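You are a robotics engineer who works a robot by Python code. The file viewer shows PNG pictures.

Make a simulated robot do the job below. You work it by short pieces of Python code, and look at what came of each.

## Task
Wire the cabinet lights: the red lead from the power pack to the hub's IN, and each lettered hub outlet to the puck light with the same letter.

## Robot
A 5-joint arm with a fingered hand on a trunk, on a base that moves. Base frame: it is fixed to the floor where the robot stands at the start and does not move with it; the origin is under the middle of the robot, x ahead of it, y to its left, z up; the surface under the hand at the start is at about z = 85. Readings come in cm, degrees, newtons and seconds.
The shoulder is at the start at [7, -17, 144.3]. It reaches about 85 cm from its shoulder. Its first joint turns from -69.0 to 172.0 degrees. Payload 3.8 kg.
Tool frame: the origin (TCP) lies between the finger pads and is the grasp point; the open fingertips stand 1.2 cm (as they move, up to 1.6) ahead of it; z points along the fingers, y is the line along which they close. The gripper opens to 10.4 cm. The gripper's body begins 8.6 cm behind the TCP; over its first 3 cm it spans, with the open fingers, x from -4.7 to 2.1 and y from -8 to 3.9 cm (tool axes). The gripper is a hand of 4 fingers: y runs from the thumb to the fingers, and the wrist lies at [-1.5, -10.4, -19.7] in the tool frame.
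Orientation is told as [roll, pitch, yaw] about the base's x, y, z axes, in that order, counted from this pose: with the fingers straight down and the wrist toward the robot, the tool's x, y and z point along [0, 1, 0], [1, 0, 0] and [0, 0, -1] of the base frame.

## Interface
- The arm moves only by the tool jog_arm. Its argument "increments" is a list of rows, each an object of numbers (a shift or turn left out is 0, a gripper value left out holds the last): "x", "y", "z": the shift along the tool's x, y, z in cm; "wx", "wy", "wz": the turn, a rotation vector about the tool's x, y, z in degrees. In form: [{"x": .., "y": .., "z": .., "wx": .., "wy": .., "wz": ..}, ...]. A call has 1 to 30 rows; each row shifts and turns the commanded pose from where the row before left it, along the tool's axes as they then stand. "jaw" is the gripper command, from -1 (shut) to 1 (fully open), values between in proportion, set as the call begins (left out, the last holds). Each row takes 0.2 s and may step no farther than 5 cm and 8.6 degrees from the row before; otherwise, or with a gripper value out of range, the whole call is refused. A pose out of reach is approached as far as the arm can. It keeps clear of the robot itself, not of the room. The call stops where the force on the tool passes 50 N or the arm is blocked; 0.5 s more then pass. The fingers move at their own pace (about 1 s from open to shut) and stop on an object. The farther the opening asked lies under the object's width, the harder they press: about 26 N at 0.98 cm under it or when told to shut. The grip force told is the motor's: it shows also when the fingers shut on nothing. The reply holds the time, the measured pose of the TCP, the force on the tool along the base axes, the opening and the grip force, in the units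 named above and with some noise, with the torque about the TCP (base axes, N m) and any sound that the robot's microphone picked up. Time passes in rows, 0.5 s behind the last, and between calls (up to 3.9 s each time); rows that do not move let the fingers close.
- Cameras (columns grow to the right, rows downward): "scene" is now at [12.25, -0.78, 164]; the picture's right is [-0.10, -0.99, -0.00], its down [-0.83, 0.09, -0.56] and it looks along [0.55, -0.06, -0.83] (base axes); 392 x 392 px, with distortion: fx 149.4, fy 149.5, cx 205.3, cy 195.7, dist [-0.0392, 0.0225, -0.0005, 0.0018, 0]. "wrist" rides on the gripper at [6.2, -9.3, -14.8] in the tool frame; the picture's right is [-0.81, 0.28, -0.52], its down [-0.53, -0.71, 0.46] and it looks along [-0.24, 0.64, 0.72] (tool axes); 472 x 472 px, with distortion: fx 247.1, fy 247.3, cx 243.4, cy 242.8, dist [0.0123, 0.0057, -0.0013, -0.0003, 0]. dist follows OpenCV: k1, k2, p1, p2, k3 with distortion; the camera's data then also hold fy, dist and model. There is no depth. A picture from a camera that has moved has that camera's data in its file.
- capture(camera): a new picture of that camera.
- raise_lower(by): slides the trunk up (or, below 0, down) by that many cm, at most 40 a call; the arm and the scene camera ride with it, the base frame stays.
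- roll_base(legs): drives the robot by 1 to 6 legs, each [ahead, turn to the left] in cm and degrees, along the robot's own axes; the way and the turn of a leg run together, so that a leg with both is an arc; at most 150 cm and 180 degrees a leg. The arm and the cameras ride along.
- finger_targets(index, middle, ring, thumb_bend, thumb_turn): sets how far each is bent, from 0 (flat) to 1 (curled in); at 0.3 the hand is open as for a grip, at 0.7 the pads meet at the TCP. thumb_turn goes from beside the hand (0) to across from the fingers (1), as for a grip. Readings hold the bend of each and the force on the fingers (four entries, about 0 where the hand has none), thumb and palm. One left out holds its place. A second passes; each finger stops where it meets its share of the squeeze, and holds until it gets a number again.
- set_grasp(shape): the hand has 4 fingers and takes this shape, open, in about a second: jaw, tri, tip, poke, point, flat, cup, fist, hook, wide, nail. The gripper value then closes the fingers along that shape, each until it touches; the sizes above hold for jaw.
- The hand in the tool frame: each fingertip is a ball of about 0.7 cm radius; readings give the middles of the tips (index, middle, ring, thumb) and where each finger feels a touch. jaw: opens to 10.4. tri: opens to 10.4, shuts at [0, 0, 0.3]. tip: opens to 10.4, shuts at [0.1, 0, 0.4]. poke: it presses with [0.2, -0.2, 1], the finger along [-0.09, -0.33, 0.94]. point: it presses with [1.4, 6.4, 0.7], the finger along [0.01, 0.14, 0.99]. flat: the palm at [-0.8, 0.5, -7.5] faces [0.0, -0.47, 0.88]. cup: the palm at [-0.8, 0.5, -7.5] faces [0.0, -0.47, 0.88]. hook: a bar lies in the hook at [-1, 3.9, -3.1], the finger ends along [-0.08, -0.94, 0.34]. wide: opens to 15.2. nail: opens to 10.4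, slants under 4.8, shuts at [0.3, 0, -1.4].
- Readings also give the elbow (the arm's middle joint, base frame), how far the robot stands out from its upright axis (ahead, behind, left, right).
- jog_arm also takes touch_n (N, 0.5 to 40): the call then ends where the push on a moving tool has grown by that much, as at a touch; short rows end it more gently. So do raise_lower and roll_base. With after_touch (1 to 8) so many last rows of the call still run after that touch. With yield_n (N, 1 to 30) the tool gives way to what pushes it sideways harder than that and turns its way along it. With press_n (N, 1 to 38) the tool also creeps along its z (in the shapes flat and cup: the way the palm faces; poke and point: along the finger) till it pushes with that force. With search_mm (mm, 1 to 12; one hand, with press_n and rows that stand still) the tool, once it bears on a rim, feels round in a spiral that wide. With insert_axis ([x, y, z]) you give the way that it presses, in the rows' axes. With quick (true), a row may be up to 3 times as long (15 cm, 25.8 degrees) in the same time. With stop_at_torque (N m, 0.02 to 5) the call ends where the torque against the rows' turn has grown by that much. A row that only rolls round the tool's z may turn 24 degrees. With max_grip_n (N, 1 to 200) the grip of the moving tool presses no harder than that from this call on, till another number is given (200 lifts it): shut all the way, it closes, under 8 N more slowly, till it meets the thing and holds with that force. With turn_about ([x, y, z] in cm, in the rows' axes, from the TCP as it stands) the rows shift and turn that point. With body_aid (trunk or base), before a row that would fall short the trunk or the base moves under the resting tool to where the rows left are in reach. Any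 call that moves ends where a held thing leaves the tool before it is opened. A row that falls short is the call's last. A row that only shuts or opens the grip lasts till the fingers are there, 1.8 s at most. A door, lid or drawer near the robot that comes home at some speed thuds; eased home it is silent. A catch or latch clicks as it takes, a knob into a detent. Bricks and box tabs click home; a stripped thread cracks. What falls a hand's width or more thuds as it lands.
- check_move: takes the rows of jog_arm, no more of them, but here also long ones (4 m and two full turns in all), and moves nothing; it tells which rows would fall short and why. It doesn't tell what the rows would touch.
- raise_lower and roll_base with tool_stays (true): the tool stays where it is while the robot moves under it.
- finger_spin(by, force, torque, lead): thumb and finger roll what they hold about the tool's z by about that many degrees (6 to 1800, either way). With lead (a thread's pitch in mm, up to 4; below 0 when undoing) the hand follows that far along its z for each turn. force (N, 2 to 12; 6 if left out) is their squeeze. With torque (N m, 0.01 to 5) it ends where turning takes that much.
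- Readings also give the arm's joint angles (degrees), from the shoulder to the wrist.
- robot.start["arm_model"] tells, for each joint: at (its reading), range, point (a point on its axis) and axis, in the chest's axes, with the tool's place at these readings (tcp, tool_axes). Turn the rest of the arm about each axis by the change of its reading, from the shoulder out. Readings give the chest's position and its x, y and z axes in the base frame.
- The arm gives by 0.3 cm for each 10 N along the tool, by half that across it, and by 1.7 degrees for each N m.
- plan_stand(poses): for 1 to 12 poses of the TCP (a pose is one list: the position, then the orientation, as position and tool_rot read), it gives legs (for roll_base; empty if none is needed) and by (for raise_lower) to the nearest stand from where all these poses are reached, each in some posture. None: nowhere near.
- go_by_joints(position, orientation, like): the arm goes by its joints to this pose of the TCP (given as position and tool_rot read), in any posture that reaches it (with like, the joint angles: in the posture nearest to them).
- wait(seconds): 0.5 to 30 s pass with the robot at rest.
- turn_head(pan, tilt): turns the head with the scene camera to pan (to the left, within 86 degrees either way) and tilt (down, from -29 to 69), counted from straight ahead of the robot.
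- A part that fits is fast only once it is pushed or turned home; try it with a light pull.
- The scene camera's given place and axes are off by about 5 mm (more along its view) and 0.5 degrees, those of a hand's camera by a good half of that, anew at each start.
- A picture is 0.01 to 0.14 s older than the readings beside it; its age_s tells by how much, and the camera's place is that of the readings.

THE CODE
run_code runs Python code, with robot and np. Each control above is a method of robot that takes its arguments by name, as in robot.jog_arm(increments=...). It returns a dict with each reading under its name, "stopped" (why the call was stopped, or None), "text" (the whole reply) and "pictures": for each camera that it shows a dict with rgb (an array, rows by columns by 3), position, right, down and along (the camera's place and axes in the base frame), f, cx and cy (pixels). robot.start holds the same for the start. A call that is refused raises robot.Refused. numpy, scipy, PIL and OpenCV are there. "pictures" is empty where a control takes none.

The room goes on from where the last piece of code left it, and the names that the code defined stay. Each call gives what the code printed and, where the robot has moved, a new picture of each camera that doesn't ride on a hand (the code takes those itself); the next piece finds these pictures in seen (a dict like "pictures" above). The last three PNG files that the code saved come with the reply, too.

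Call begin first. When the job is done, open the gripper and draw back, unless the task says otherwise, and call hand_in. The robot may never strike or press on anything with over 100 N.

Request:
begin()

```text
The code runs in /workdir/runs/start0.
t: 0.0
position: [40.22, -15.73, 112.65]
tool_rot: [-0.2, 0.0, -0.2]
ft_force: [0.5, -0.2, 0.4]
torque: [0.01, -0.02, 0.0]
opening: 10.37
finger_force: 0.1
shape: jaw
bend: [0.3, 0.3, 0.3, 0.3, 0.97]
finger forces: [0.1, 0.0, 0.0, 0.0, 0.0, 0.0]
fingertips: [[0.6, 5.78, 0.28], [-1.16, 5.86, 0.42], [-2.83, 5.81, -0.01], [-0.03, -5.96, 0.18]]
joint angles: [2.7, 0.3, 0.0, 143.5, 0.0, -109.2, 0.2]
elbow: [11.46, -17.18, 110.34]
trunk travel left (down, up): [-89.5, 4.5]
robot x, y, heading: [0.06, -0.03, 0.0]
stands out: [47.8, 27.2, 30.9, 30.9]
chest position: [-0.03, -0.13, 144.29]
chest axes: [[1.0, 0.0, 0.0], [0.0, 1.0, 0.0001], [0.0, -0.0001, 1.0]]
head pan, tilt: [-5.9, 56.1]
at 0 s; pictures: scene
```

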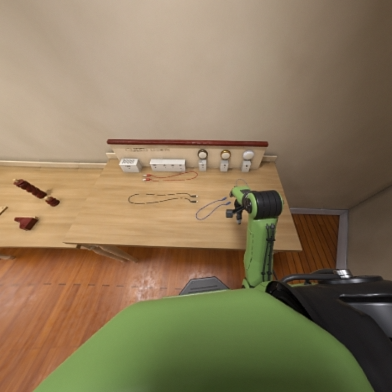

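```python
import numpy as np, cv2, json
from PIL import Image
print({k:(v if k!='pictures' else list(v.keys())) for k,v in robot.start.items()})
def save(p,name,scale=2,crop=None):
    im=p['rgb'] if isinstance(p,dict) else p
    if crop: im=im[crop[1]:crop[3],crop[0]:crop[2]]
    im=cv2.resize(np.ascontiguousarray(im),None,fx=scale,fy=scale,interpolation=cv2.INTER_CUBIC)
    Image.fromarray(im).save(name)
r=robot.capture(camera='scene'); ps=r['pictures']['scene']
print({k:v for k,v in ps.items() if k!='rgb'})
save(ps,'s.png',6,(100,125,290,250))
r=robot.capture(camera='wrist'); pw=r['pictures']['wrist']
print({k:v for k,v in pw.items() if k!='rgb'})
save(pw,'w.png',2)
```

```text
{'stopped': None, 'text': 't: 0.0\nposition: [40.22, -15.73, 112.65]\ntool_rot: [-0.2, 0.0, -0.2]\nft_force: [0.5, -0.2, 0.4]\ntorque: [0.01, -0.02, 0.0]\nopening: 10.37\nfinger_force: 0.1\nshape: jaw\nbend: [0.3, 0.3, 0.3, 0.3, 0.97]\nfinger forces: [0.1, 0.0, 0.0, 0.0, 0.0, 0.0]\nfingertips: [[0.6, 5.78, 0.28], [-1.16, 5.86, 0.42], [-2.83, 5.81, -0.01], [-0.03, -5.96, 0.18]]\njoint angles: [2.7, 0.3, 0.0, 143.5, 0.0, -109.2, 0.2]\nelbow: [11.46, -17.18, 110.34]\ntrunk travel left (down, up): [-89.5, 4.5]\nrobot x, y, heading: [0.06, -0.03, 0.0]\nstands out: [47.8, 27.2, 30.9, 30.9]\nchest position: [-0.03, -0.13, 144.29]\nchest axes: [[1.0, 0.0, 0.0], [0.0, 1.0, 0.0001], [0.0, -0.0001, 1.0]]\nhead pan, tilt: [-5.9, 56.1]', 't': 0.0, 'position': [40.22, -15.73, 112.65], 'tool_rot': [-0.2, 0.0, -0.2], 'ft_force': [0.5, -0.2, 0.4], 'torque': [0.01, -0.02, 0.0], 'opening': 10.37, 'finger_force': 0.1, 'shape': 'jaw', 'bend': [0.3, 0.3, 0.3, 0.3, 0.97], 'finger forces': [0.1, 0.0, 0.0, 0.0, 0.0, 0.0], 'fingertips': [[0.6, 5.78, 0.28], [-1.16, 5.86, 0.42], [-2.83, 5.81, -0.01], [-0.03, -5.96, 0.18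]], 'joint angles': [2.7, 0.3, 0.0, 143.5, 0.0, -109.2, 0.2], 'elbow': [11.46, -17.18, 110.34], 'trunk travel left (down, up)': [-89.5, 4.5], 'robot x, y, heading': [0.06, -0.03, 0.0], 'stands out': [47.8, 27.2, 30.9, 30.9], 'chest position': [-0.03, -0.13, 144.29], 'chest axes': [[1.0, 0.0, 0.0], [0.0, 1.0, 0.0001], [0.0, -0.0001, 1.0]], 'head pan, tilt': [-5.9, 56.1], 'pictures': ['scene', 'wrist'], 'arm_model': {'at': [2.7, 0.35, 0.0, 143.51, 0.0, -109.2, 0.18], 'range': [[-66.0, 170.0], [-23.0, 147.0], [0.0, 0.0], [2.0, 144.0], [0.0, 0.0], [-115.0, 115.0], [-172.0, 172.0]], 'point': [[7.0, -10.02, 0.01], [7.0, -16.94, 0.01], [7.48, -17.0, -10.17], [11.56, -17.15, -33.77], [19.06, -17.11, -27.88], [29.79, -17.02, -11.86], [33.1, -17.05, -16.25]], 'axis': [[0.0, -1.0, 0.0001], [-0.9989, 0.0, -0.0471], [0.0, 0.0, 0.0], [-0.0003, -1.0, 0.0061], [0.0, 0.0, 0.0], [-0.0003, -1.0, 0.0061], [0.6019, -0.0051, -0.7985]], 'slides': [False, False, False, False, False, False, False], 'tcp': [40.24, -15.63, -31.59], 'tool_axes': [[0.0028, 1.0, -0.0043], [1.0, -0.0028, 0.0001], [0.0001, -0.0043, -1.0]]}}
{'position': array([ 12.25,  -0.78, 164.  ]), 'right': array([-1.035e-01, -9.946e-01, -1.000e-04]), 'down': array([-0.826 ,  0.0861, -0.5571]), 'along': array([ 0.5541, -0.0576, -0.8305]), 'f': 149.4, 'cx': 205.3, 'cy': 195.7, 'fy': 149.5, 'dist': array([-0.0392,  0.0225, -0.0005,  0.0018,  0.    ]), 'model': 'radial', 'age_s': 0.035}
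{'position': array([ 30.95,  -9.24, 127.38]), 'right': array([ 0.2725, -0.8091,  0.5208]), 'down': array([-0.7152, -0.5323, -0.4528]), 'along': array([ 0.6435, -0.2491, -0.7237]), 'f': 247.1, 'cx': 243.4, 'cy': 242.8, 'fy': 247.3, 'dist': array([ 0.0123,  0.0057, -0.0013, -0.0003,  0.    ]), 'model': 'radial', 'age_s': 0.018}
at 0 s; pictures: s.png, w.png
```

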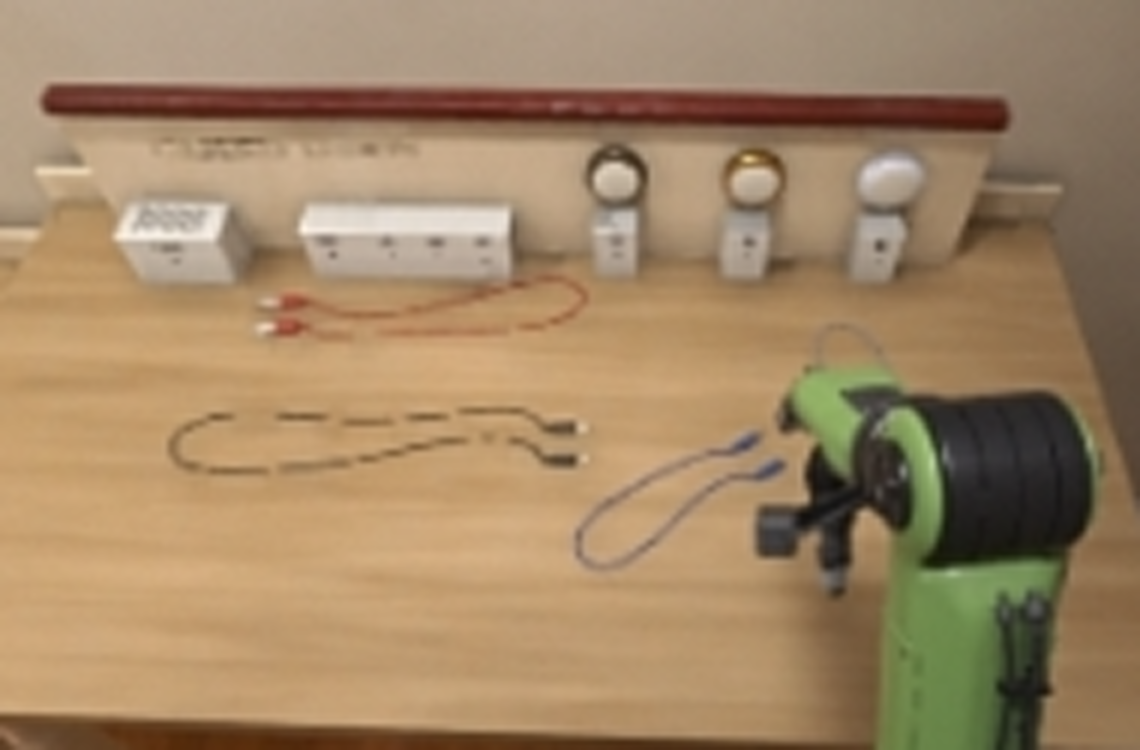

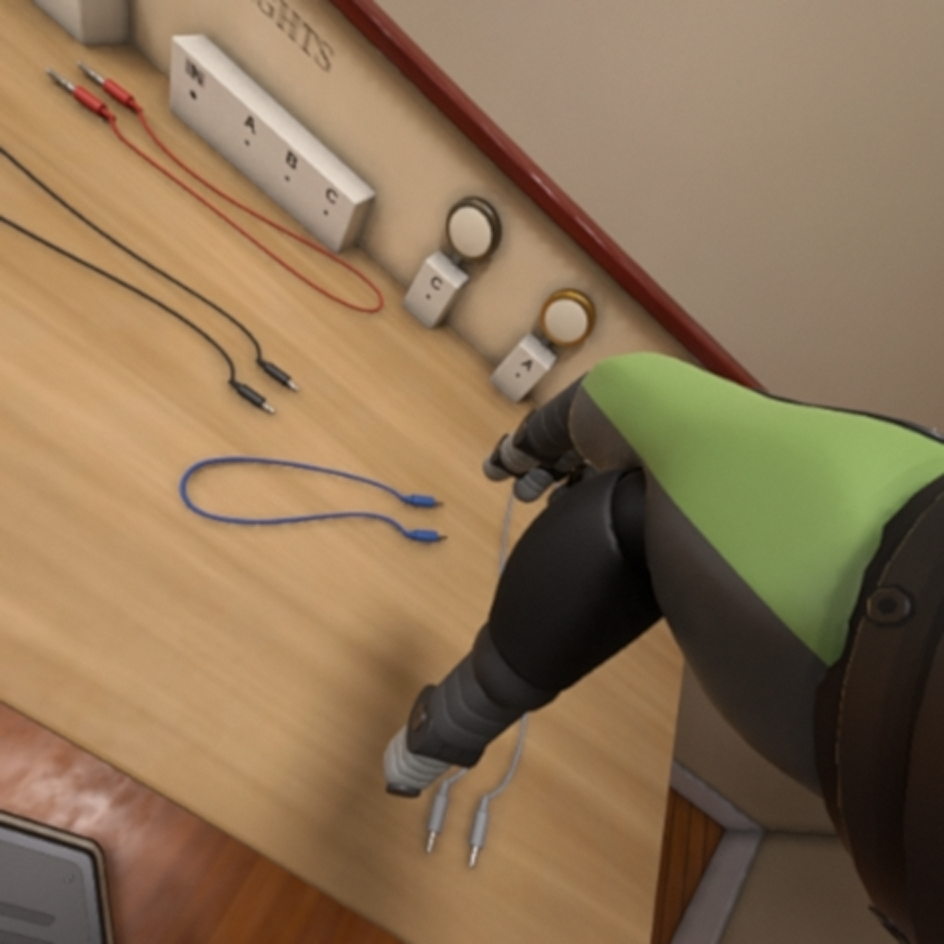

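```python
import time
from scipy.spatial.transform import Rotation as Rot
from scipy.optimize import least_squares
np.set_printoptions(precision=2,suppress=True,linewidth=160)
def Kmat(p): return np.array([[p['f'],0,p['cx']],[0,p['fy'],p['cy']],[0,0,1.]])
def Rc(p): return np.array([p['right'],p['down'],p['along']]).T
def ray(p,uv):
    n=cv2.undistortPoints(np.array([[uv]],float),Kmat(p),np.array(p['dist'],float))[0,0]
    d=Rc(p)@np.array([n[0],n[1],1.]); return np.array(p['position'],float),d/np.linalg.norm(d)
def onz(p,uv,z):
    o,d=ray(p,uv); return o+d*(z-o[2])/d[2]
def proj(p,X):
    X=np.atleast_2d(np.array(X,float)); Xc=(X-p['position'])@Rc(p)
    uv,_=cv2.projectPoints(Xc,np.zeros(3),np.zeros(3),Kmat(p),np.array(p['dist'],float)); return uv[:,0].squeeze()
def tri(obs):
    A=np.zeros((3,3));b=np.zeros(3)
    for p,uv in obs:
        o,d=ray(p,uv); M=np.eye(3)-np.outer(d,d); A+=M;b+=M@o
    X=np.linalg.solve(A,b)
    return X,[np.round(proj(p,X)-np.array(uv),1) for p,uv in obs]
def s6(u,v): return ((u+.5)/6-.5+100,(v+.5)/6-.5+125)
def w2(u,v): return ((u+.5)/2-.5,(v+.5)/2-.5)
for n,a,b in [('IN',(333,255),(193,94)),('hA',(392,256),(247,143)),('hC',(487,262),(325,212)),('lC',(618,256),(428,297)),('lA',(747,259),(518,375)),
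   ('blk1',(562,428),(275,373)),('blk2',(562,460),(251,395)),('blue1',(742,443),(421,500)),('blue2',(768,470),(425,537)),('red1',(290,301),(119,93)),('red2',(287,327),(90,101))]:
    print(n,tri([(ps,s6(*a)),(pw,w2(*b))]))
for n,a in [('grey1',(437,815)),('grey2',(480,827))]: print(n,onz(pw,w2(*a),85.5))
for n,a in [('table fr',(301,250)),('table fl',(65,242)),('table br',(275,162)),('left table',(0,246))]: print(n,onz(ps,a,85))
print(robot.start['arm_model'])
print([m for m in dir(robot) if not m.startswith('_')])
```

```text
IN (array([89.  , 26.23, 89.71]), [array([-0.1,  0.1]), array([ 0.4, -0.1])])
hA (array([88.41, 19.5 , 89.39]), [array([-0.1,  0.1]), array([ 0.4, -0.1])])
hC (array([85.41,  8.39, 90.35]), [array([-0.,  0.]), array([0., 0.])])
lC (array([85.14, -6.32, 89.86]), [array([-0.2,  0.2]), array([0.8, 0.1])])
lA (array([ 83.35, -20.91,  89.76]), [array([-0.3,  0. ]), array([0.6, 0.4])])
blk1 (array([64.71,  1.39, 86.19]), [array([-0. ,  0.1]), array([ 0.3, -0.1])])
blk2 (array([60.88,  1.59, 86.14]), [array([-0.,  0.]), array([ 0., -0.])])
blue1 (array([ 61.74, -17.34,  85.05]), [array([ 0.1, -0. ]), array([-0.3, -0.1])])
blue2 (array([ 59.23, -19.85,  83.24]), [array([ 0.1, -0. ]), array([-0.2, -0.1])])
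red1 (array([85.56, 31.8 , 86.36]), [array([-0. ,  0.1]), array([ 0.2, -0.1])])
red2 (array([81.46, 31.65, 86.49]), [array([-0. ,  0.1]), array([ 0.4, -0.1])])
grey1 [ 36.49 -29.47  85.5 ]
grey2 [ 36.93 -33.46  85.5 ]
table fr [ 26.2  -51.91  85.  ]
table fl [43.01 71.8  85.  ]
table br [ 89.99 -61.81  85.  ]
left table [ 44.77 102.79  85.  ]
{'at': [2.7, 0.35, 0.0, 143.51, 0.0, -109.2, 0.18], 'range': [[-66.0, 170.0], [-23.0, 147.0], [0.0, 0.0], [2.0, 144.0], [0.0, 0.0], [-115.0, 115.0], [-172.0, 172.0]], 'point': [[7.0, -10.02, 0.01], [7.0, -16.94, 0.01], [7.48, -17.0, -10.17], [11.56, -17.15, -33.77], [19.06, -17.11, -27.88], [29.79, -17.02, -11.86], [33.1, -17.05, -16.25]], 'axis': [[0.0, -1.0, 0.0001], [-0.9989, 0.0, -0.0471], [0.0, 0.0, 0.0], [-0.0003, -1.0, 0.0061], [0.0, 0.0, 0.0], [-0.0003, -1.0, 0.0061], [0.6019, -0.0051, -0.7985]], 'slides': [False, False, False, False, False, False, False], 'tcp': [40.24, -15.63, -31.59], 'tool_axes': [[0.0028, 1.0, -0.0043], [1.0, -0.0028, 0.0001], [0.0001, -0.0043, -1.0]]}
['Refused', 'start']
at 0 s; pictures: none, as the robot has not moved
```

```python
AM=robot.start['arm_model']; JI=[0,1,3,5,6]
Q0=np.array(AM['at'])[JI]; PT=np.array(AM['point'])[JI]; AX=np.array(AM['axis'])[JI]; AX/=np.linalg.norm(AX,axis=1)[:,None]
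RNG=np.array(AM['range'])[JI]
def orth(R):
    U,_,Vt=np.linalg.svd(R); return U@Vt
T0=np.eye(4); T0[:3,:3]=orth(np.array(AM['tool_axes']).T); T0[:3,3]=AM['tcp']
def rv(v): 
    v=np.array(v,float); th=np.linalg.norm(v)
    if th<1e-12: return np.eye(3)
    k=v/th; Kx=np.array([[0,-k[2],k[1]],[k[2],0,-k[0]],[-k[1],k[0],0]]); th=np.radians(th)
    return np.eye(3)+np.sin(th)*Kx+(1-np.cos(th))*Kx@Kx
def fk(q,full=False):
    T=np.eye(4); pts=[]
    for i in range(5):
        pts.append(T[:3,:3]@PT[i]+T[:3,3])
        R=rv(AX[i]*(q[i]-Q0[i])); S=np.eye(4); S[:3,:3]=R; S[:3,3]=PT[i]-R@PT[i]; T=T@S
    return (T@T0,np.array(pts)) if full else T@T0
RB=np.array([[0,1,0],[1,0,0],[0,0,-1.]]).T
def rot2R(r): return Rot.from_euler('xyz',r,degrees=True).as_matrix()@RB
def R2rot(R): return Rot.from_matrix(R@RB.T).as_euler('xyz',degrees=True)
def mkT(R,p):
    T=np.eye(4);T[:3,:3]=R;T[:3,3]=p;return T
def chestT(r): return mkT(orth(np.array(r['chest axes']).T),r['chest position'])
def toolT(r): return mkT(rot2R(r['tool_rot']),r['position'])
def qof(r): return np.array(r['joint angles'])[JI]
r=robot.wait(seconds=0.5)
print(r['text'])
print(chestT(r)@fk(qof(r))); print(toolT(r))
for inc in [[{'x':5}],[{'x':15}],[{'y':15}],[{'wz':30}],[{'wz':90}],[{'wy':20}]]:
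    print(inc,robot.check_move(increments=inc)['text'])
```

```text
t: 0.5
position: [40.22, -15.73, 112.65]
tool_rot: [-0.2, 0.0, -0.2]
ft_force: [0.9, 0.3, 0.1]
mean force: [-0.15, -0.08, 0.12]
torque: [0.04, -0.01, -0.02]
opening: 10.37
finger_force: 0.1
shape: jaw
bend: [0.3, 0.3, 0.3, 0.3, 0.97]
finger forces: [0.0, 0.0, 0.0, 0.0, 0.0, 0.0]
fingertips: [[0.6, 5.78, 0.28], [-1.16, 5.86, 0.42], [-2.83, 5.81, -0.01], [-0.03, -5.96, 0.18]]
joint angles: [2.7, 0.3, 0.0, 143.5, 0.0, -109.2, 0.2]
elbow: [11.46, -17.18, 110.34]
trunk travel left (down, up): [-89.5, 4.5]
robot x, y, heading: [0.06, -0.03, 0.0]
stands out: [47.8, 27.2, 30.9, 30.9]
chest position: [-0.03, -0.13, 144.29]
chest axes: [[1.0, 0.0, 0.0], [0.0, 1.0, 0.0001], [0.0, -0.0001, 1.0]]
head pan, tilt: [-5.9, 56.1]
[[  0.     1.    -0.    40.21]
 [  1.    -0.    -0.   -15.73]
 [ -0.    -0.    -1.   112.69]
 [  0.     0.     0.     1.  ]]
[[  0.     1.    -0.    40.22]
 [  1.    -0.    -0.   -15.73]
 [ -0.     0.    -1.   112.65]
 [  0.     0.     0.     1.  ]]
[{'x': 5}] would fall short: row 1 (row 1: joint 3 at its end (1 is at the shoulder); short by 4.8 cm and 0.0 degrees; no clear posture reaches the last pose from here; with body_aid the robot looks for a place from which the rows are in reach)
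fingertips at the last pose, as now bent (base frame): [[46.1, -10.1, 112.3], [46.2, -11.8, 112.3], [46.1, -13.5, 112.7], [34.4, -10.6, 112.4]]
[{'x': 15}] would fall short: row 1 (row 1: joint 3 at its end (1 is at the shoulder); short by 14.8 cm and 0.0 degrees; no clear posture reaches the last pose from here; with body_aid the robot looks for a place from which the rows are in reach)
fingertips at the last pose, as now bent (base frame): [[46.1, -0.1, 112.3], [46.2, -1.8, 112.2], [46.2, -3.5, 112.6], [34.4, -0.6, 112.4]]
[{'y': 15}] every row is in reach
fingertips at the last pose, as now bent (base frame): [[61.0, -15.1, 112.4], [61.1, -16.8, 112.3], [61.1, -18.5, 112.7], [49.3, -15.7, 112.5]]
[{'wz': 30}] would fall short: row 1 (row 1: joint 3 at its end (1 is at the shoulder); short by 0.1 cm and 29.0 degrees; no clear posture reaches the last pose from here; with body_aid the robot looks for a place from which the rows are in reach)
fingertips at the last pose, as now bent (base frame): [[45.6, -18.0, 112.4], [44.8, -19.6, 112.3], [43.9, -21.0, 112.7], [35.1, -12.7, 112.5]]
[{'wz': 90}] would fall short: row 1 (row 1: joint 3 at its end (1 is at the shoulder); short by 0.1 cm and 89.0 degrees; no clear posture reaches the last pose from here; with body_aid the robot looks for a place from which the rows are in reach)
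fingertips at the last pose, as now bent (base frame): [[40.8, -21.4, 112.4], [39.1, -21.5, 112.3], [37.4, -21.5, 112.7], [40.3, -9.7, 112.4]]
[{'wy': 20}] would fall short: row 1 (row 1: joint 3 at its end (1 is at the shoulder); short by 0.1 cm and 19.0 degrees; no clear posture reaches the last pose from here; with body_aid the robot looks for a place from which the rows are in reach)
fingertips at the last pose, as now bent (base frame): [[46.0, -15.0, 112.6], [46.1, -16.6, 111.9], [46.1, -18.3, 111.7], [34.3, -15.6, 112.5]]
at 1 s; pictures: scene
```

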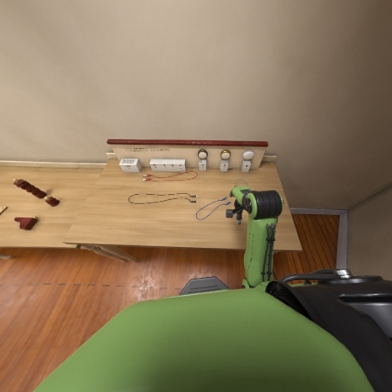

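```python
ims=[]
for pan,tilt in [(60,60),(0,69),(-60,60)]:
    r=robot.turn_head(pan=pan,tilt=tilt); p=r['pictures'].get('scene') or robot.capture(camera='scene')['pictures']['scene']; ims.append(p)
save(np.hstack([p['rgb'] for p in ims]),'s.png',1.6)
r=robot.turn_head(pan=0,tilt=45)
```

```text
at 7 s; pictures: scene, s.png
```

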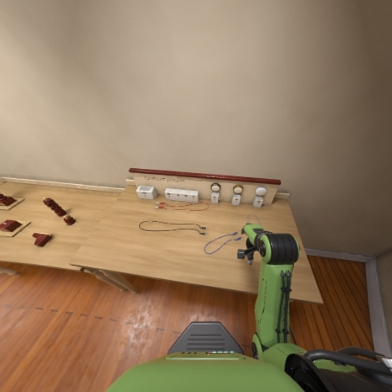

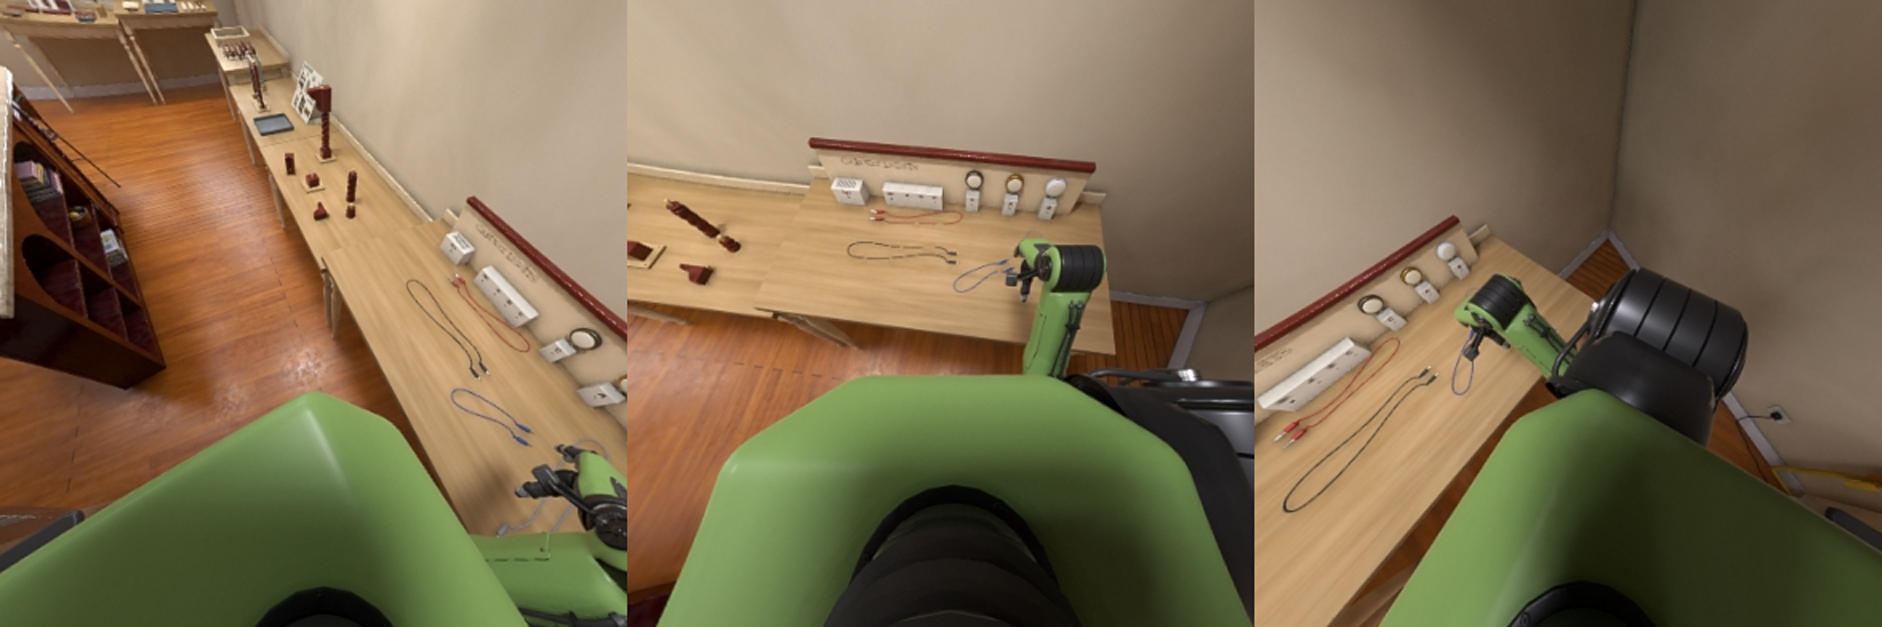

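```python
CAMP=np.array([6.2,-9.3,-14.8]); 
CAMR=orth(toolT(robot.start)[:3,:3].T@Rc(pw))
print(CAMR.T, toolT(robot.start)[:3,:3].T@(pw['position']-toolT(robot.start)[:3,3]))
S={}
def upd(r):
    S['r']=r; S['C']=chestT(r); S['T']=toolT(r); S['q']=qof(r); return r
def brief(r=None):
    r=r or S['r']
    print('t',r['t'],'pos',r['position'],'rot',r['tool_rot'],'F',r['ft_force'],'open',r['opening'],'ff',r['finger_force'],'q',qof(r),'base',r['robot x, y, heading'],'cz',r['chest position'][2],'stop',r['stopped'], [ (k,v) for k,v in r.items() if 'sound' in k or 'heard' in k])
def rows_from(Ts):
    rows=[]
    for A,B in zip(Ts[:-1],Ts[1:]):
        D=np.linalg.inv(A)@B; w=Rot.from_matrix(D[:3,:3]).as_rotvec(degrees=True)
        rows.append(dict(x=float(D[0,3]),y=float(D[1,3]),z=float(D[2,3]),wx=float(w[0]),wy=float(w[1]),wz=float(w[2])))
    return rows
def ik(fun,q0=None,C=None,reg=1e-3):
    q0=np.array(S['q'] if q0 is None else q0,float); C=S['C'] if C is None else C
    lo=RNG[:,0]+0.3; hi=RNG[:,1]-0.3
    s=least_squares(lambda q:np.r_[fun(C@fk(q)),reg*(q-q0)],np.clip(q0,lo+1e-3,hi-1e-3),bounds=(lo,hi))
    return s.x,np.linalg.norm(fun(C@fk(s.x)))
def jpath(q1,step=3.0,astep=6.0,q0=None):
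    q0=S['q'] if q0 is None else q0
    fine=[fk(q0+(q1-q0)*s) for s in np.linspace(0,1,41)]
    rr=rows_from(fine)
    L=max(np.linalg.norm([r['x'],r['y'],r['z']]) for r in rr)*40; A=max(np.linalg.norm([r['wx'],r['wy'],r['wz']]) for r in rr)*40
    n=max(1,int(np.ceil(max(L/step,A/astep))))
    return [q0+(q1-q0)*s for s in np.linspace(0,1,n+1)]
def run_q(qs,**kw):
    Ts=[S['C']@fk(q) for q in qs]; rows=rows_from(Ts)
    for i in range(0,len(rows),30):
        r=upd(robot.jog_arm(increments=rows[i:i+30],**kw))
        if r['stopped']: print('STOPPED',r['stopped']); break
    return r
def cap(c='wrist'):
    r=robot.capture(camera=c); return r['pictures'][c]
upd(robot.wait(seconds=0.5))
q,e=ik(lambda T:np.r_[T[:3,3]-[58,-17,108],20*(T[:3,2]-[0,0,-1])])
print(q,e)
qs=jpath(q); print([np.round((S['C']@fk(x))[:3,3],1) for x in qs])
r=run_q(qs); brief()
pw1=cap(); save(pw1,'w.png',2)
```

```text
[[-0.81  0.28 -0.52]
 [-0.53 -0.71  0.45]
 [-0.24  0.64  0.72]] [  6.41  -9.29 -14.75]
[ 22.17   1.73 102.63 -87.83   2.67] 0.0001663674626647811
[array([ 40.2, -15.7, 112.7]), array([ 43. , -15.8, 112. ]), array([ 45.7, -16. , 111.2]), array([ 48.3, -16.1, 110.5]), array([ 50.9, -16.3, 109.9]), array([ 53.4, -16.5, 109.2]), array([ 55.7, -16.8, 108.6]), array([ 58., -17., 108.])]
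t 9.8 pos [57.94, -17.03, 108.02] rot [-0.1, -0.1, -2.8] F [0.3, -0.3, 0.8] open 10.36 ff 0.2 q [ 22.2   1.8 102.7 -87.9   2.6] base [0.06, -0.03, 0.0] cz 144.31 stop None []
at 10 s; pictures: scene, w.png
```

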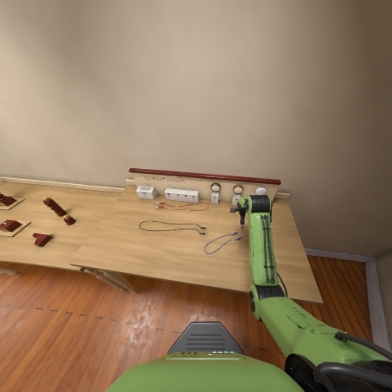

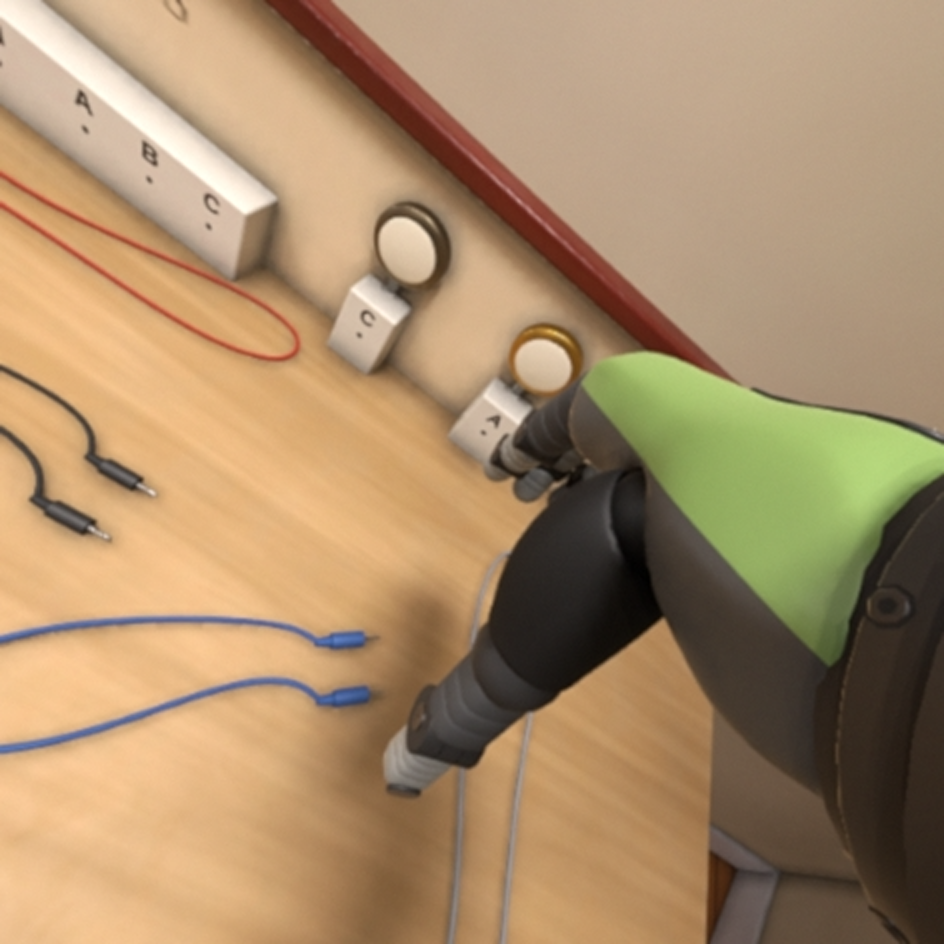

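```python
def camT(p): return mkT(orth(Rc(p)),p['position'])
print(np.linalg.inv(S['T'])@camT(pw1))
ims=[]
for sh in ['tip','nail']:
    r=upd(robot.set_grasp(shape=sh)); print(sh,r['opening'],r['bend'],r['fingertips'])
    for j in [-0.5,-0.8]:
        r=upd(robot.jog_arm(increments=[{}],jaw=j)); print(j,r['opening'],r['bend'],r['fingertips'],r['position'])
    ims.append(cap())
save(np.hstack([p['rgb'] for p in ims]),'w.png',2)
print(r['text'])
```

```text
[[ -0.81  -0.53  -0.24   6.47]
 [  0.28  -0.71   0.64  -9.34]
 [ -0.52   0.45   0.73 -14.81]
 [  0.     0.     0.     1.  ]]
tip 10.32 [0.31, 0.92, 0.92, 0.3, 0.97] [[0.01, 5.76, 0.24], [-0.91, -0.33, -4.51], [-2.52, -0.75, -5.07], [-0.03, -5.96, 0.18]]
-0.5 2.15 [0.6, 0.93, 0.95, 0.61, 1.0] [[-0.06, 1.92, 0.36], [-0.89, -0.43, -4.7], [-2.47, -0.67, -5.47], [-0.04, -2.14, 0.3]] [57.99, -16.96, 108.04]
-0.8 0.72 [0.65, 0.93, 0.95, 0.67, 1.0] [[0.14, 1.17, 0.37], [-0.89, -0.43, -4.7], [-2.47, -0.67, -5.47], [0.01, -1.31, 0.32]] [57.99, -16.96, 108.03]
nail 9.51 [0.33, 0.93, 0.95, 0.33, 0.98] [[0.02, 5.4, 0.39], [-0.89, -0.43, -4.7], [-2.47, -0.67, -5.47], [-0.04, -5.97, 0.16]]
-0.5 2.58 [0.71, 0.93, 0.95, 0.5, 1.0] [[0.19, 2.06, -1.46], [-0.89, -0.43, -4.7], [-2.47, -0.67, -5.47], [0.22, -2.11, -1.52]] [57.99, -16.96, 108.03]
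-0.8 1.05 [0.74, 0.93, 0.95, 0.5, 1.0] [[0.4, 1.17, -1.45], [-0.89, -0.43, -4.7], [-2.47, -0.67, -5.47], [0.31, -1.35, -1.51]] [57.99, -16.96, 108.04]
t: 18.2
position: [57.99, -16.96, 108.04]
tool_rot: [-0.1, 0.0, -2.8]
ft_force: [-0.5, -0.4, -0.7]
mean force: [-0.19, 0.24, 0.01]
torque: [0.01, -0.01, -0.01]
opening: 1.05
finger_force: 0.0
shape: nail
bend: [0.74, 0.93, 0.95, 0.5, 1.0]
finger forces: [0.1, 0.0, 0.0, 0.0, 0.0, 0.0]
fingertips: [[0.4, 1.17, -1.45], [-0.89, -0.43, -4.7], [-2.47, -0.67, -5.47], [0.31, -1.35, -1.51]]
joint angles: [22.2, 1.8, 0.0, 102.6, 0.0, -87.9, 2.6]
elbow: [22.77, -18.02, 113.93]
joints allow a turn about the tool's z of: [0.0, 0.0]
trunk travel left (down, up): [-89.5, 4.5]
robot x, y, heading: [0.06, -0.03, 0.0]
stands out: [63.7, 27.2, 30.9, 30.9]
chest position: [0.03, -0.05, 144.25]
chest axes: [[1.0, 0.0, 0.0], [0.0, 1.0, 0.0001], [0.0, -0.0001, 1.0]]
head pan, tilt: [0.0, 45.0]
at 18 s; pictures: scene, w.png
```

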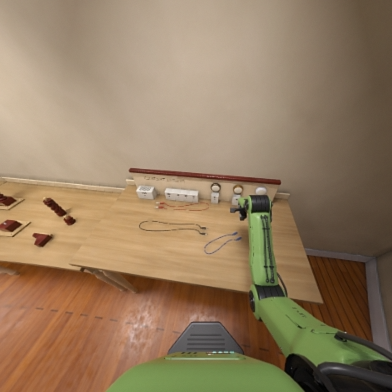

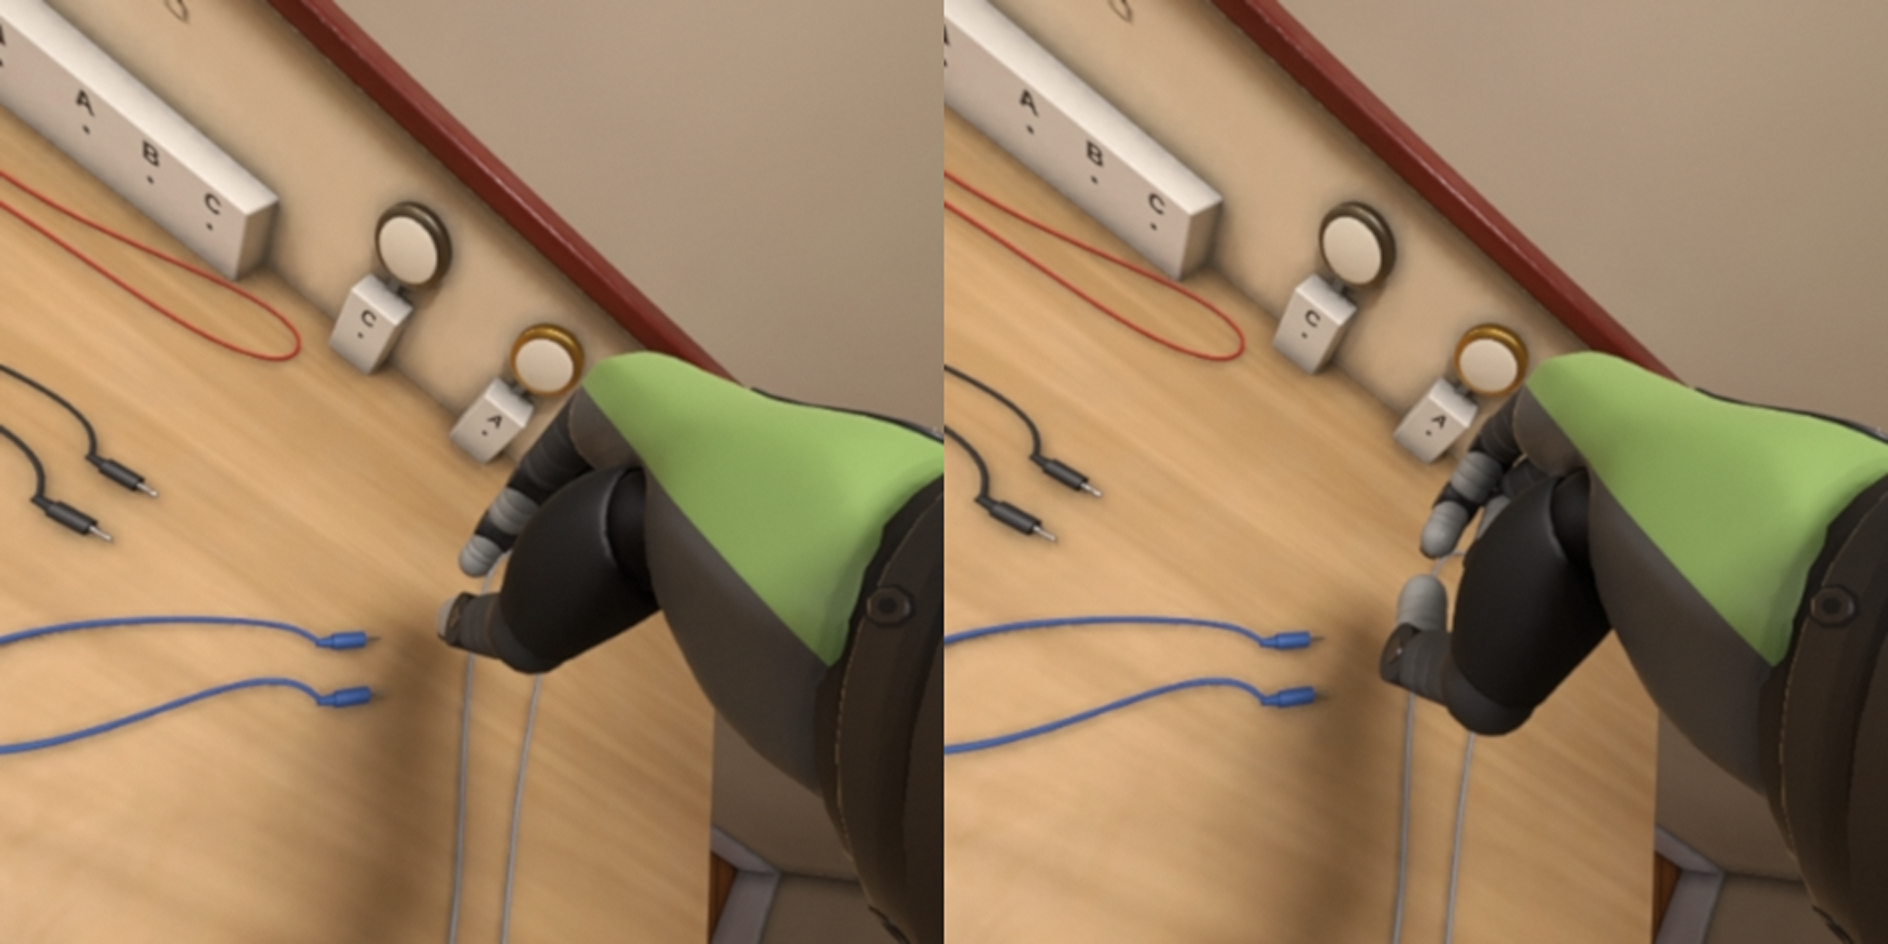

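```python
CAM=np.eye(4); CAM[:3,:3]=CAMR; CAM[:3,3]=[6.44,-9.32,-14.78]
upd(robot.set_grasp(shape='tip'))
upd(robot.jog_arm(increments=[{}],jaw=-0.5))
def look_cost(target,pos=None,w=0.3,uv=(200,200)):
    def f(T):
        Cw=T@CAM; d=Cw[:3,:3].T@(np.array(target)-Cw[:3,3]); d/=np.linalg.norm(d)
        e=np.array([(uv[0]-243)/247,(uv[1]-243)/247,1]); e/=np.linalg.norm(e)
        out=list(50*(d-e))
        if pos is not None: out+=list(w*(Cw[:3,3]-pos))
        return np.array(out)
    return f
best=[]
for q5 in [-120,-60,0,60,120]:
    q,e=ik(look_cost([10,0,80],[50,-35,120]),q0=np.array([40,20,60,-90,q5])); T,P=fk(q,True); Cw=S['C']@T@CAM
    print(q,e,Cw[:3,3],(S['C']@T)[:3,3],(P+S['C'][:3,3])[2:4].ravel())
```

```text
[  54.85  -10.28   11.52 -114.7   -83.22] 8.685158907145466 [ 51.89  -8.57 116.43] [ 43.31 -10.37 100.  ] [ 36.06 -10.93 127.45  60.47  -5.86 113.63]
[  54.85  -10.28   11.52 -114.7   -83.21] 8.685158928549264 [ 51.89  -8.57 116.44] [ 43.31 -10.37 100.  ] [ 36.06 -10.93 127.45  60.47  -5.86 113.63]
[  54.85  -10.28   11.52 -114.7   -83.21] 8.685158906963192 [ 51.89  -8.57 116.44] [ 43.31 -10.37 100.  ] [ 36.06 -10.93 127.45  60.47  -5.86 113.63]
[  54.86  -10.28   11.51 -114.7   -83.21] 8.685158998281386 [ 51.89  -8.57 116.44] [ 43.31 -10.37 100.01] [ 36.06 -10.93 127.45  60.47  -5.86 113.64]
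[  39.02  -22.7    20.54 -114.7   171.7 ] 13.159500636900772 [50.38  0.89 99.16] [34.82  6.67 90.72] [ 29.06  -3.89 121.79  50.65   6.76 106.53]
at 21 s; pictures: scene
```

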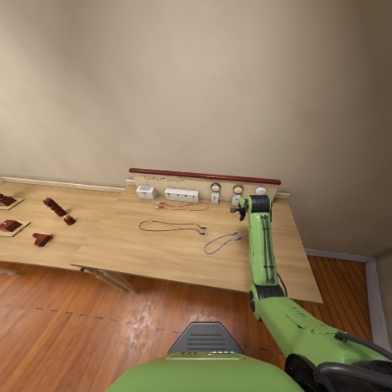

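```python
q=np.array([57,5,8,-114,-80.])
qs=jpath(q); print(np.array([(S['C']@fk(x))[:3,3] for x in qs]))
r=run_q(qs); brief()
pw2=cap(); save(pw2,'w.png',2)
```

```text
[[ 58.05 -16.99 107.96]
 [ 58.05 -17.47 106.34]
 [ 57.91 -17.97 104.86]
 [ 57.66 -18.47 103.52]
 [ 57.29 -18.98 102.32]
 [ 56.83 -19.49 101.26]
 [ 56.28 -19.99 100.34]
 [ 55.65 -20.49  99.56]
 [ 54.94 -20.97  98.93]
 [ 54.17 -21.44  98.43]
 [ 53.35 -21.89  98.06]
 [ 52.47 -22.32  97.83]
 [ 51.55 -22.73  97.72]
 [ 50.59 -23.11  97.74]
 [ 49.6  -23.47  97.87]
 [ 48.57 -23.8   98.12]
 [ 47.53 -24.09  98.49]
 [ 46.46 -24.35  98.96]
 [ 45.37 -24.58  99.53]
 [ 44.27 -24.77 100.2 ]
 [ 43.15 -24.93 100.97]]
t 25.6 pos [43.08, -24.77, 101.04] rot [60.4, 32.3, 111.3] F [0.3, 0.5, -0.7] open 2.39 ff 0.1 q [  58.6    4.8    4.7 -112.4  -79.9] base [0.06, -0.03, 0.0] cz 144.23 stop None []
at 26 s; pictures: scene, w.png
```

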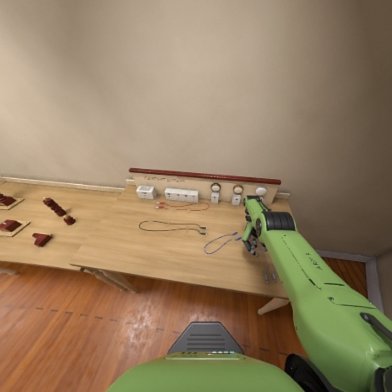

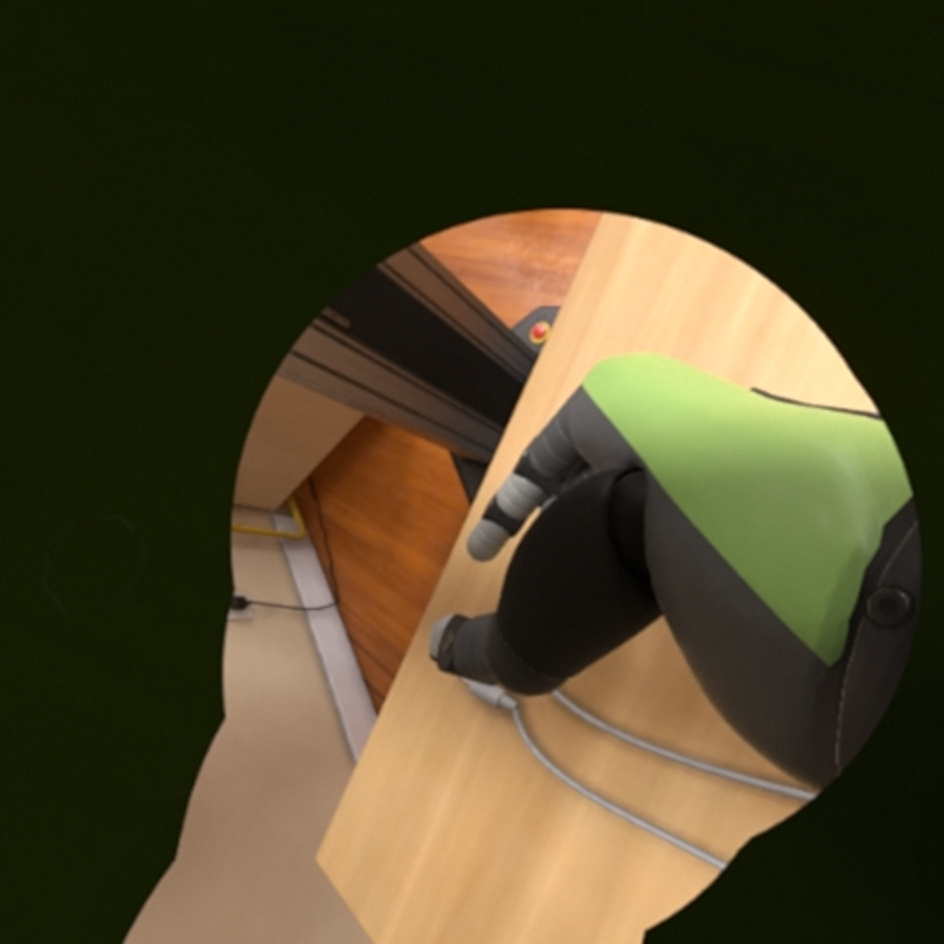

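```python
print(S['r']['text'])
def seg_d(p,a,b):
    t=np.clip((p-a)@(b-a)/((b-a)@(b-a)),0,1); return np.linalg.norm(p-a-t*(b-a))
def cam_fore(q):
    T,P=fk(q,True); return seg_d((T@CAM)[:3,3],P[2],P[3])
print(cam_fore(S['q']),cam_fore(Q0))
for q5 in range(-170,171,20): print(q5,[round(cam_fore([57,5,8,q4,q5]),1) for q4 in (-114,-100,-85,-70,-50)])
q=np.array([52,5,12,-104,-25.])
qs=jpath(q); print(np.array([(S['C']@fk(x))[:3,3] for x in qs]))
r=run_q(qs); brief()
pw3=cap(); save(pw3,'w.png',2)
```

```text
t: 25.6
position: [43.08, -24.77, 101.04]
tool_rot: [60.4, 32.3, 111.3]
ft_force: [0.3, 0.5, -0.7]
torque: [-0.02, -0.02, -0.02]
opening: 2.39
finger_force: 0.1
shape: tip
bend: [0.59, 0.93, 0.95, 0.61, 1.0]
finger forces: [0.0, 0.0, 0.1, 0.0, 0.0, 0.0]
fingertips: [[0.01, 1.98, 0.41], [-0.91, -0.42, -4.7], [-2.47, -0.67, -5.47], [0.0, -2.14, 0.34]]
joint angles: [58.6, 4.8, 0.0, 4.7, 0.0, -112.4, -79.9]
elbow: [37.66, -19.69, 129.34]
joints allow a turn about the tool's z of: [0.0, 0.0]
trunk travel left (down, up): [-89.5, 4.5]
robot x, y, heading: [0.06, -0.03, 0.0]
stands out: [66.8, 27.2, 30.9, 30.9]
chest position: [-0.01, 0.05, 144.23]
chest axes: [[1.0, 0.0, -0.0003], [0.0, 1.0, 0.0], [0.0003, 0.0, 1.0]]
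head pan, tilt: [0.0, 45.0]
2.220012014966635 8.91478893390539
-170 [np.float64(9.4), np.float64(9.4), np.float64(9.4), np.float64(9.4), np.float64(9.4)]
-150 [np.float64(8.8), np.float64(9.1), np.float64(9.3), np.float64(9.4), np.float64(9.4)]
-130 [np.float64(7.3), np.float64(8.0), np.float64(8.6), np.float64(9.2), np.float64(9.4)]
-110 [np.float64(5.2), np.float64(6.2), np.float64(7.5), np.float64(8.5), np.float64(9.3)]
-90 [np.float64(2.8), np.float64(4.6), np.float64(6.4), np.float64(7.9), np.float64(9.2)]
-70 [np.float64(2.0), np.float64(4.1), np.float64(6.1), np.float64(7.8), np.float64(9.1)]
-50 [np.float64(4.1), np.float64(5.4), np.float64(6.9), np.float64(8.2), np.float64(9.2)]
-30 [np.float64(6.4), np.float64(7.2), np.float64(8.1), np.float64(8.9), np.float64(9.4)]
-10 [np.float64(8.2), np.float64(8.6), np.float64(9.1), np.float64(9.4), np.float64(9.4)]
10 [np.float64(9.2), np.float64(9.4), np.float64(9.4), np.float64(9.4), np.float64(9.4)]
30 [np.float64(9.4), np.float64(9.4), np.float64(9.4), np.float64(9.4), np.float64(9.4)]
50 [np.float64(9.4), np.float64(9.4), np.float64(9.4), np.float64(9.4), np.float64(9.4)]
70 [np.float64(9.4), np.float64(9.4), np.float64(9.4), np.float64(9.4), np.float64(9.4)]
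90 [np.float64(9.4), np.float64(9.4), np.float64(9.4), np.float64(9.4), np.float64(9.4)]
110 [np.float64(9.4), np.float64(9.4), np.float64(9.4), np.float64(9.4), np.float64(9.4)]
130 [np.float64(9.4), np.float64(9.4), np.float64(9.4), np.float64(9.4), np.float64(9.4)]
150 [np.float64(9.4), np.float64(9.4), np.float64(9.4), np.float64(9.4), np.float64(9.4)]
170 [np.float64(9.4), np.float64(9.4), np.float64(9.4), np.float64(9.4), np.float64(9.4)]
[[ 43.08 -24.59 101.08]
 [ 42.94 -24.42 100.69]
 [ 42.82 -24.22 100.28]
 [ 42.7  -24.    99.86]
 [ 42.61 -23.76  99.41]
 [ 42.53 -23.5   98.94]
 [ 42.47 -23.22  98.45]
 [ 42.43 -22.94  97.94]
 [ 42.41 -22.65  97.41]
 [ 42.42 -22.35  96.86]
 [ 42.45 -22.05  96.29]]
t 28.0 pos [42.57, -22.37, 96.2] rot [40.7, 70.5, 54.4] F [1.1, -0.4, 0.4] open 2.39 ff 0.0 q [  52.2    5.2   11.4 -103.3  -25. ] base [0.06, -0.03, 0.0] cz 144.28 stop None []
at 28 s; pictures: scene, w.png
```

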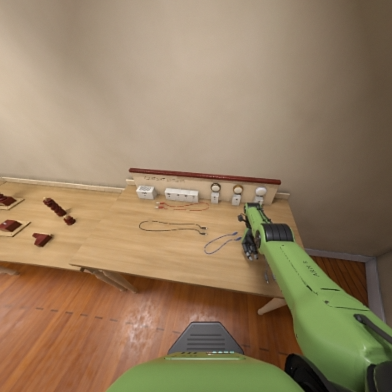

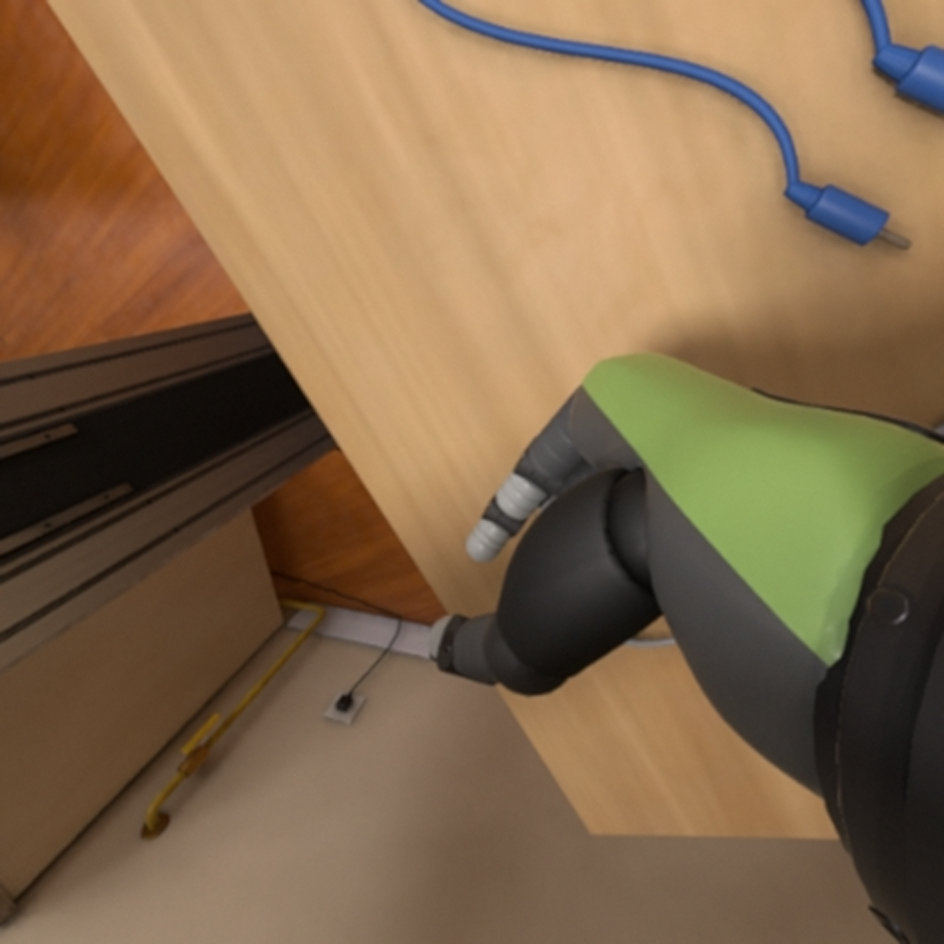

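```python
def okpath(qs,C=None):
    C=S['C'] if C is None else C
    return min(cam_fore(q) for q in qs), min((C@fk(q))[2,3] for q in qs), min((C@fk(q)@CAM)[2,3] for q in qs)
q=np.array([55,32,10,-110,-5.])
qs=jpath(q); print(okpath(qs)); T,P=fk(q,True); print((S['C']@T@CAM), P+S['C'][:3,3])
```

```text
(np.float64(7.437127273443297), np.float64(96.1979908653876), np.float64(110.1322931281826))
[[  0.19  -0.68  -0.71  51.73]
 [ -0.98  -0.1   -0.16 -41.55]
 [  0.04   0.72  -0.69 114.02]
 [  0.     0.     0.     1.  ]] [[  6.97 -10.   144.29]
 [  6.97 -16.92 144.29]
 [ 32.26 -34.92 130.2 ]
 [ 53.16 -49.98 118.01]
 [ 49.39 -49.48 114.04]]
at 28 s; pictures: none, as the robot has not moved
```

```python
r=run_q(qs); brief()
pw4=cap(); save(pw4,'w.png',2)
```

```text
t 30.3 pos [36.54, -45.12, 103.97] rot [-52.8, 71.9, -74.6] F [-0.3, -0.3, 0.1] open 2.39 ff 0.1 q [  55.    32.    10.1 -110.1   -5.1] base [0.06, -0.03, 0.0] cz 144.28 stop None []
at 30 s; pictures: scene, w.png
```

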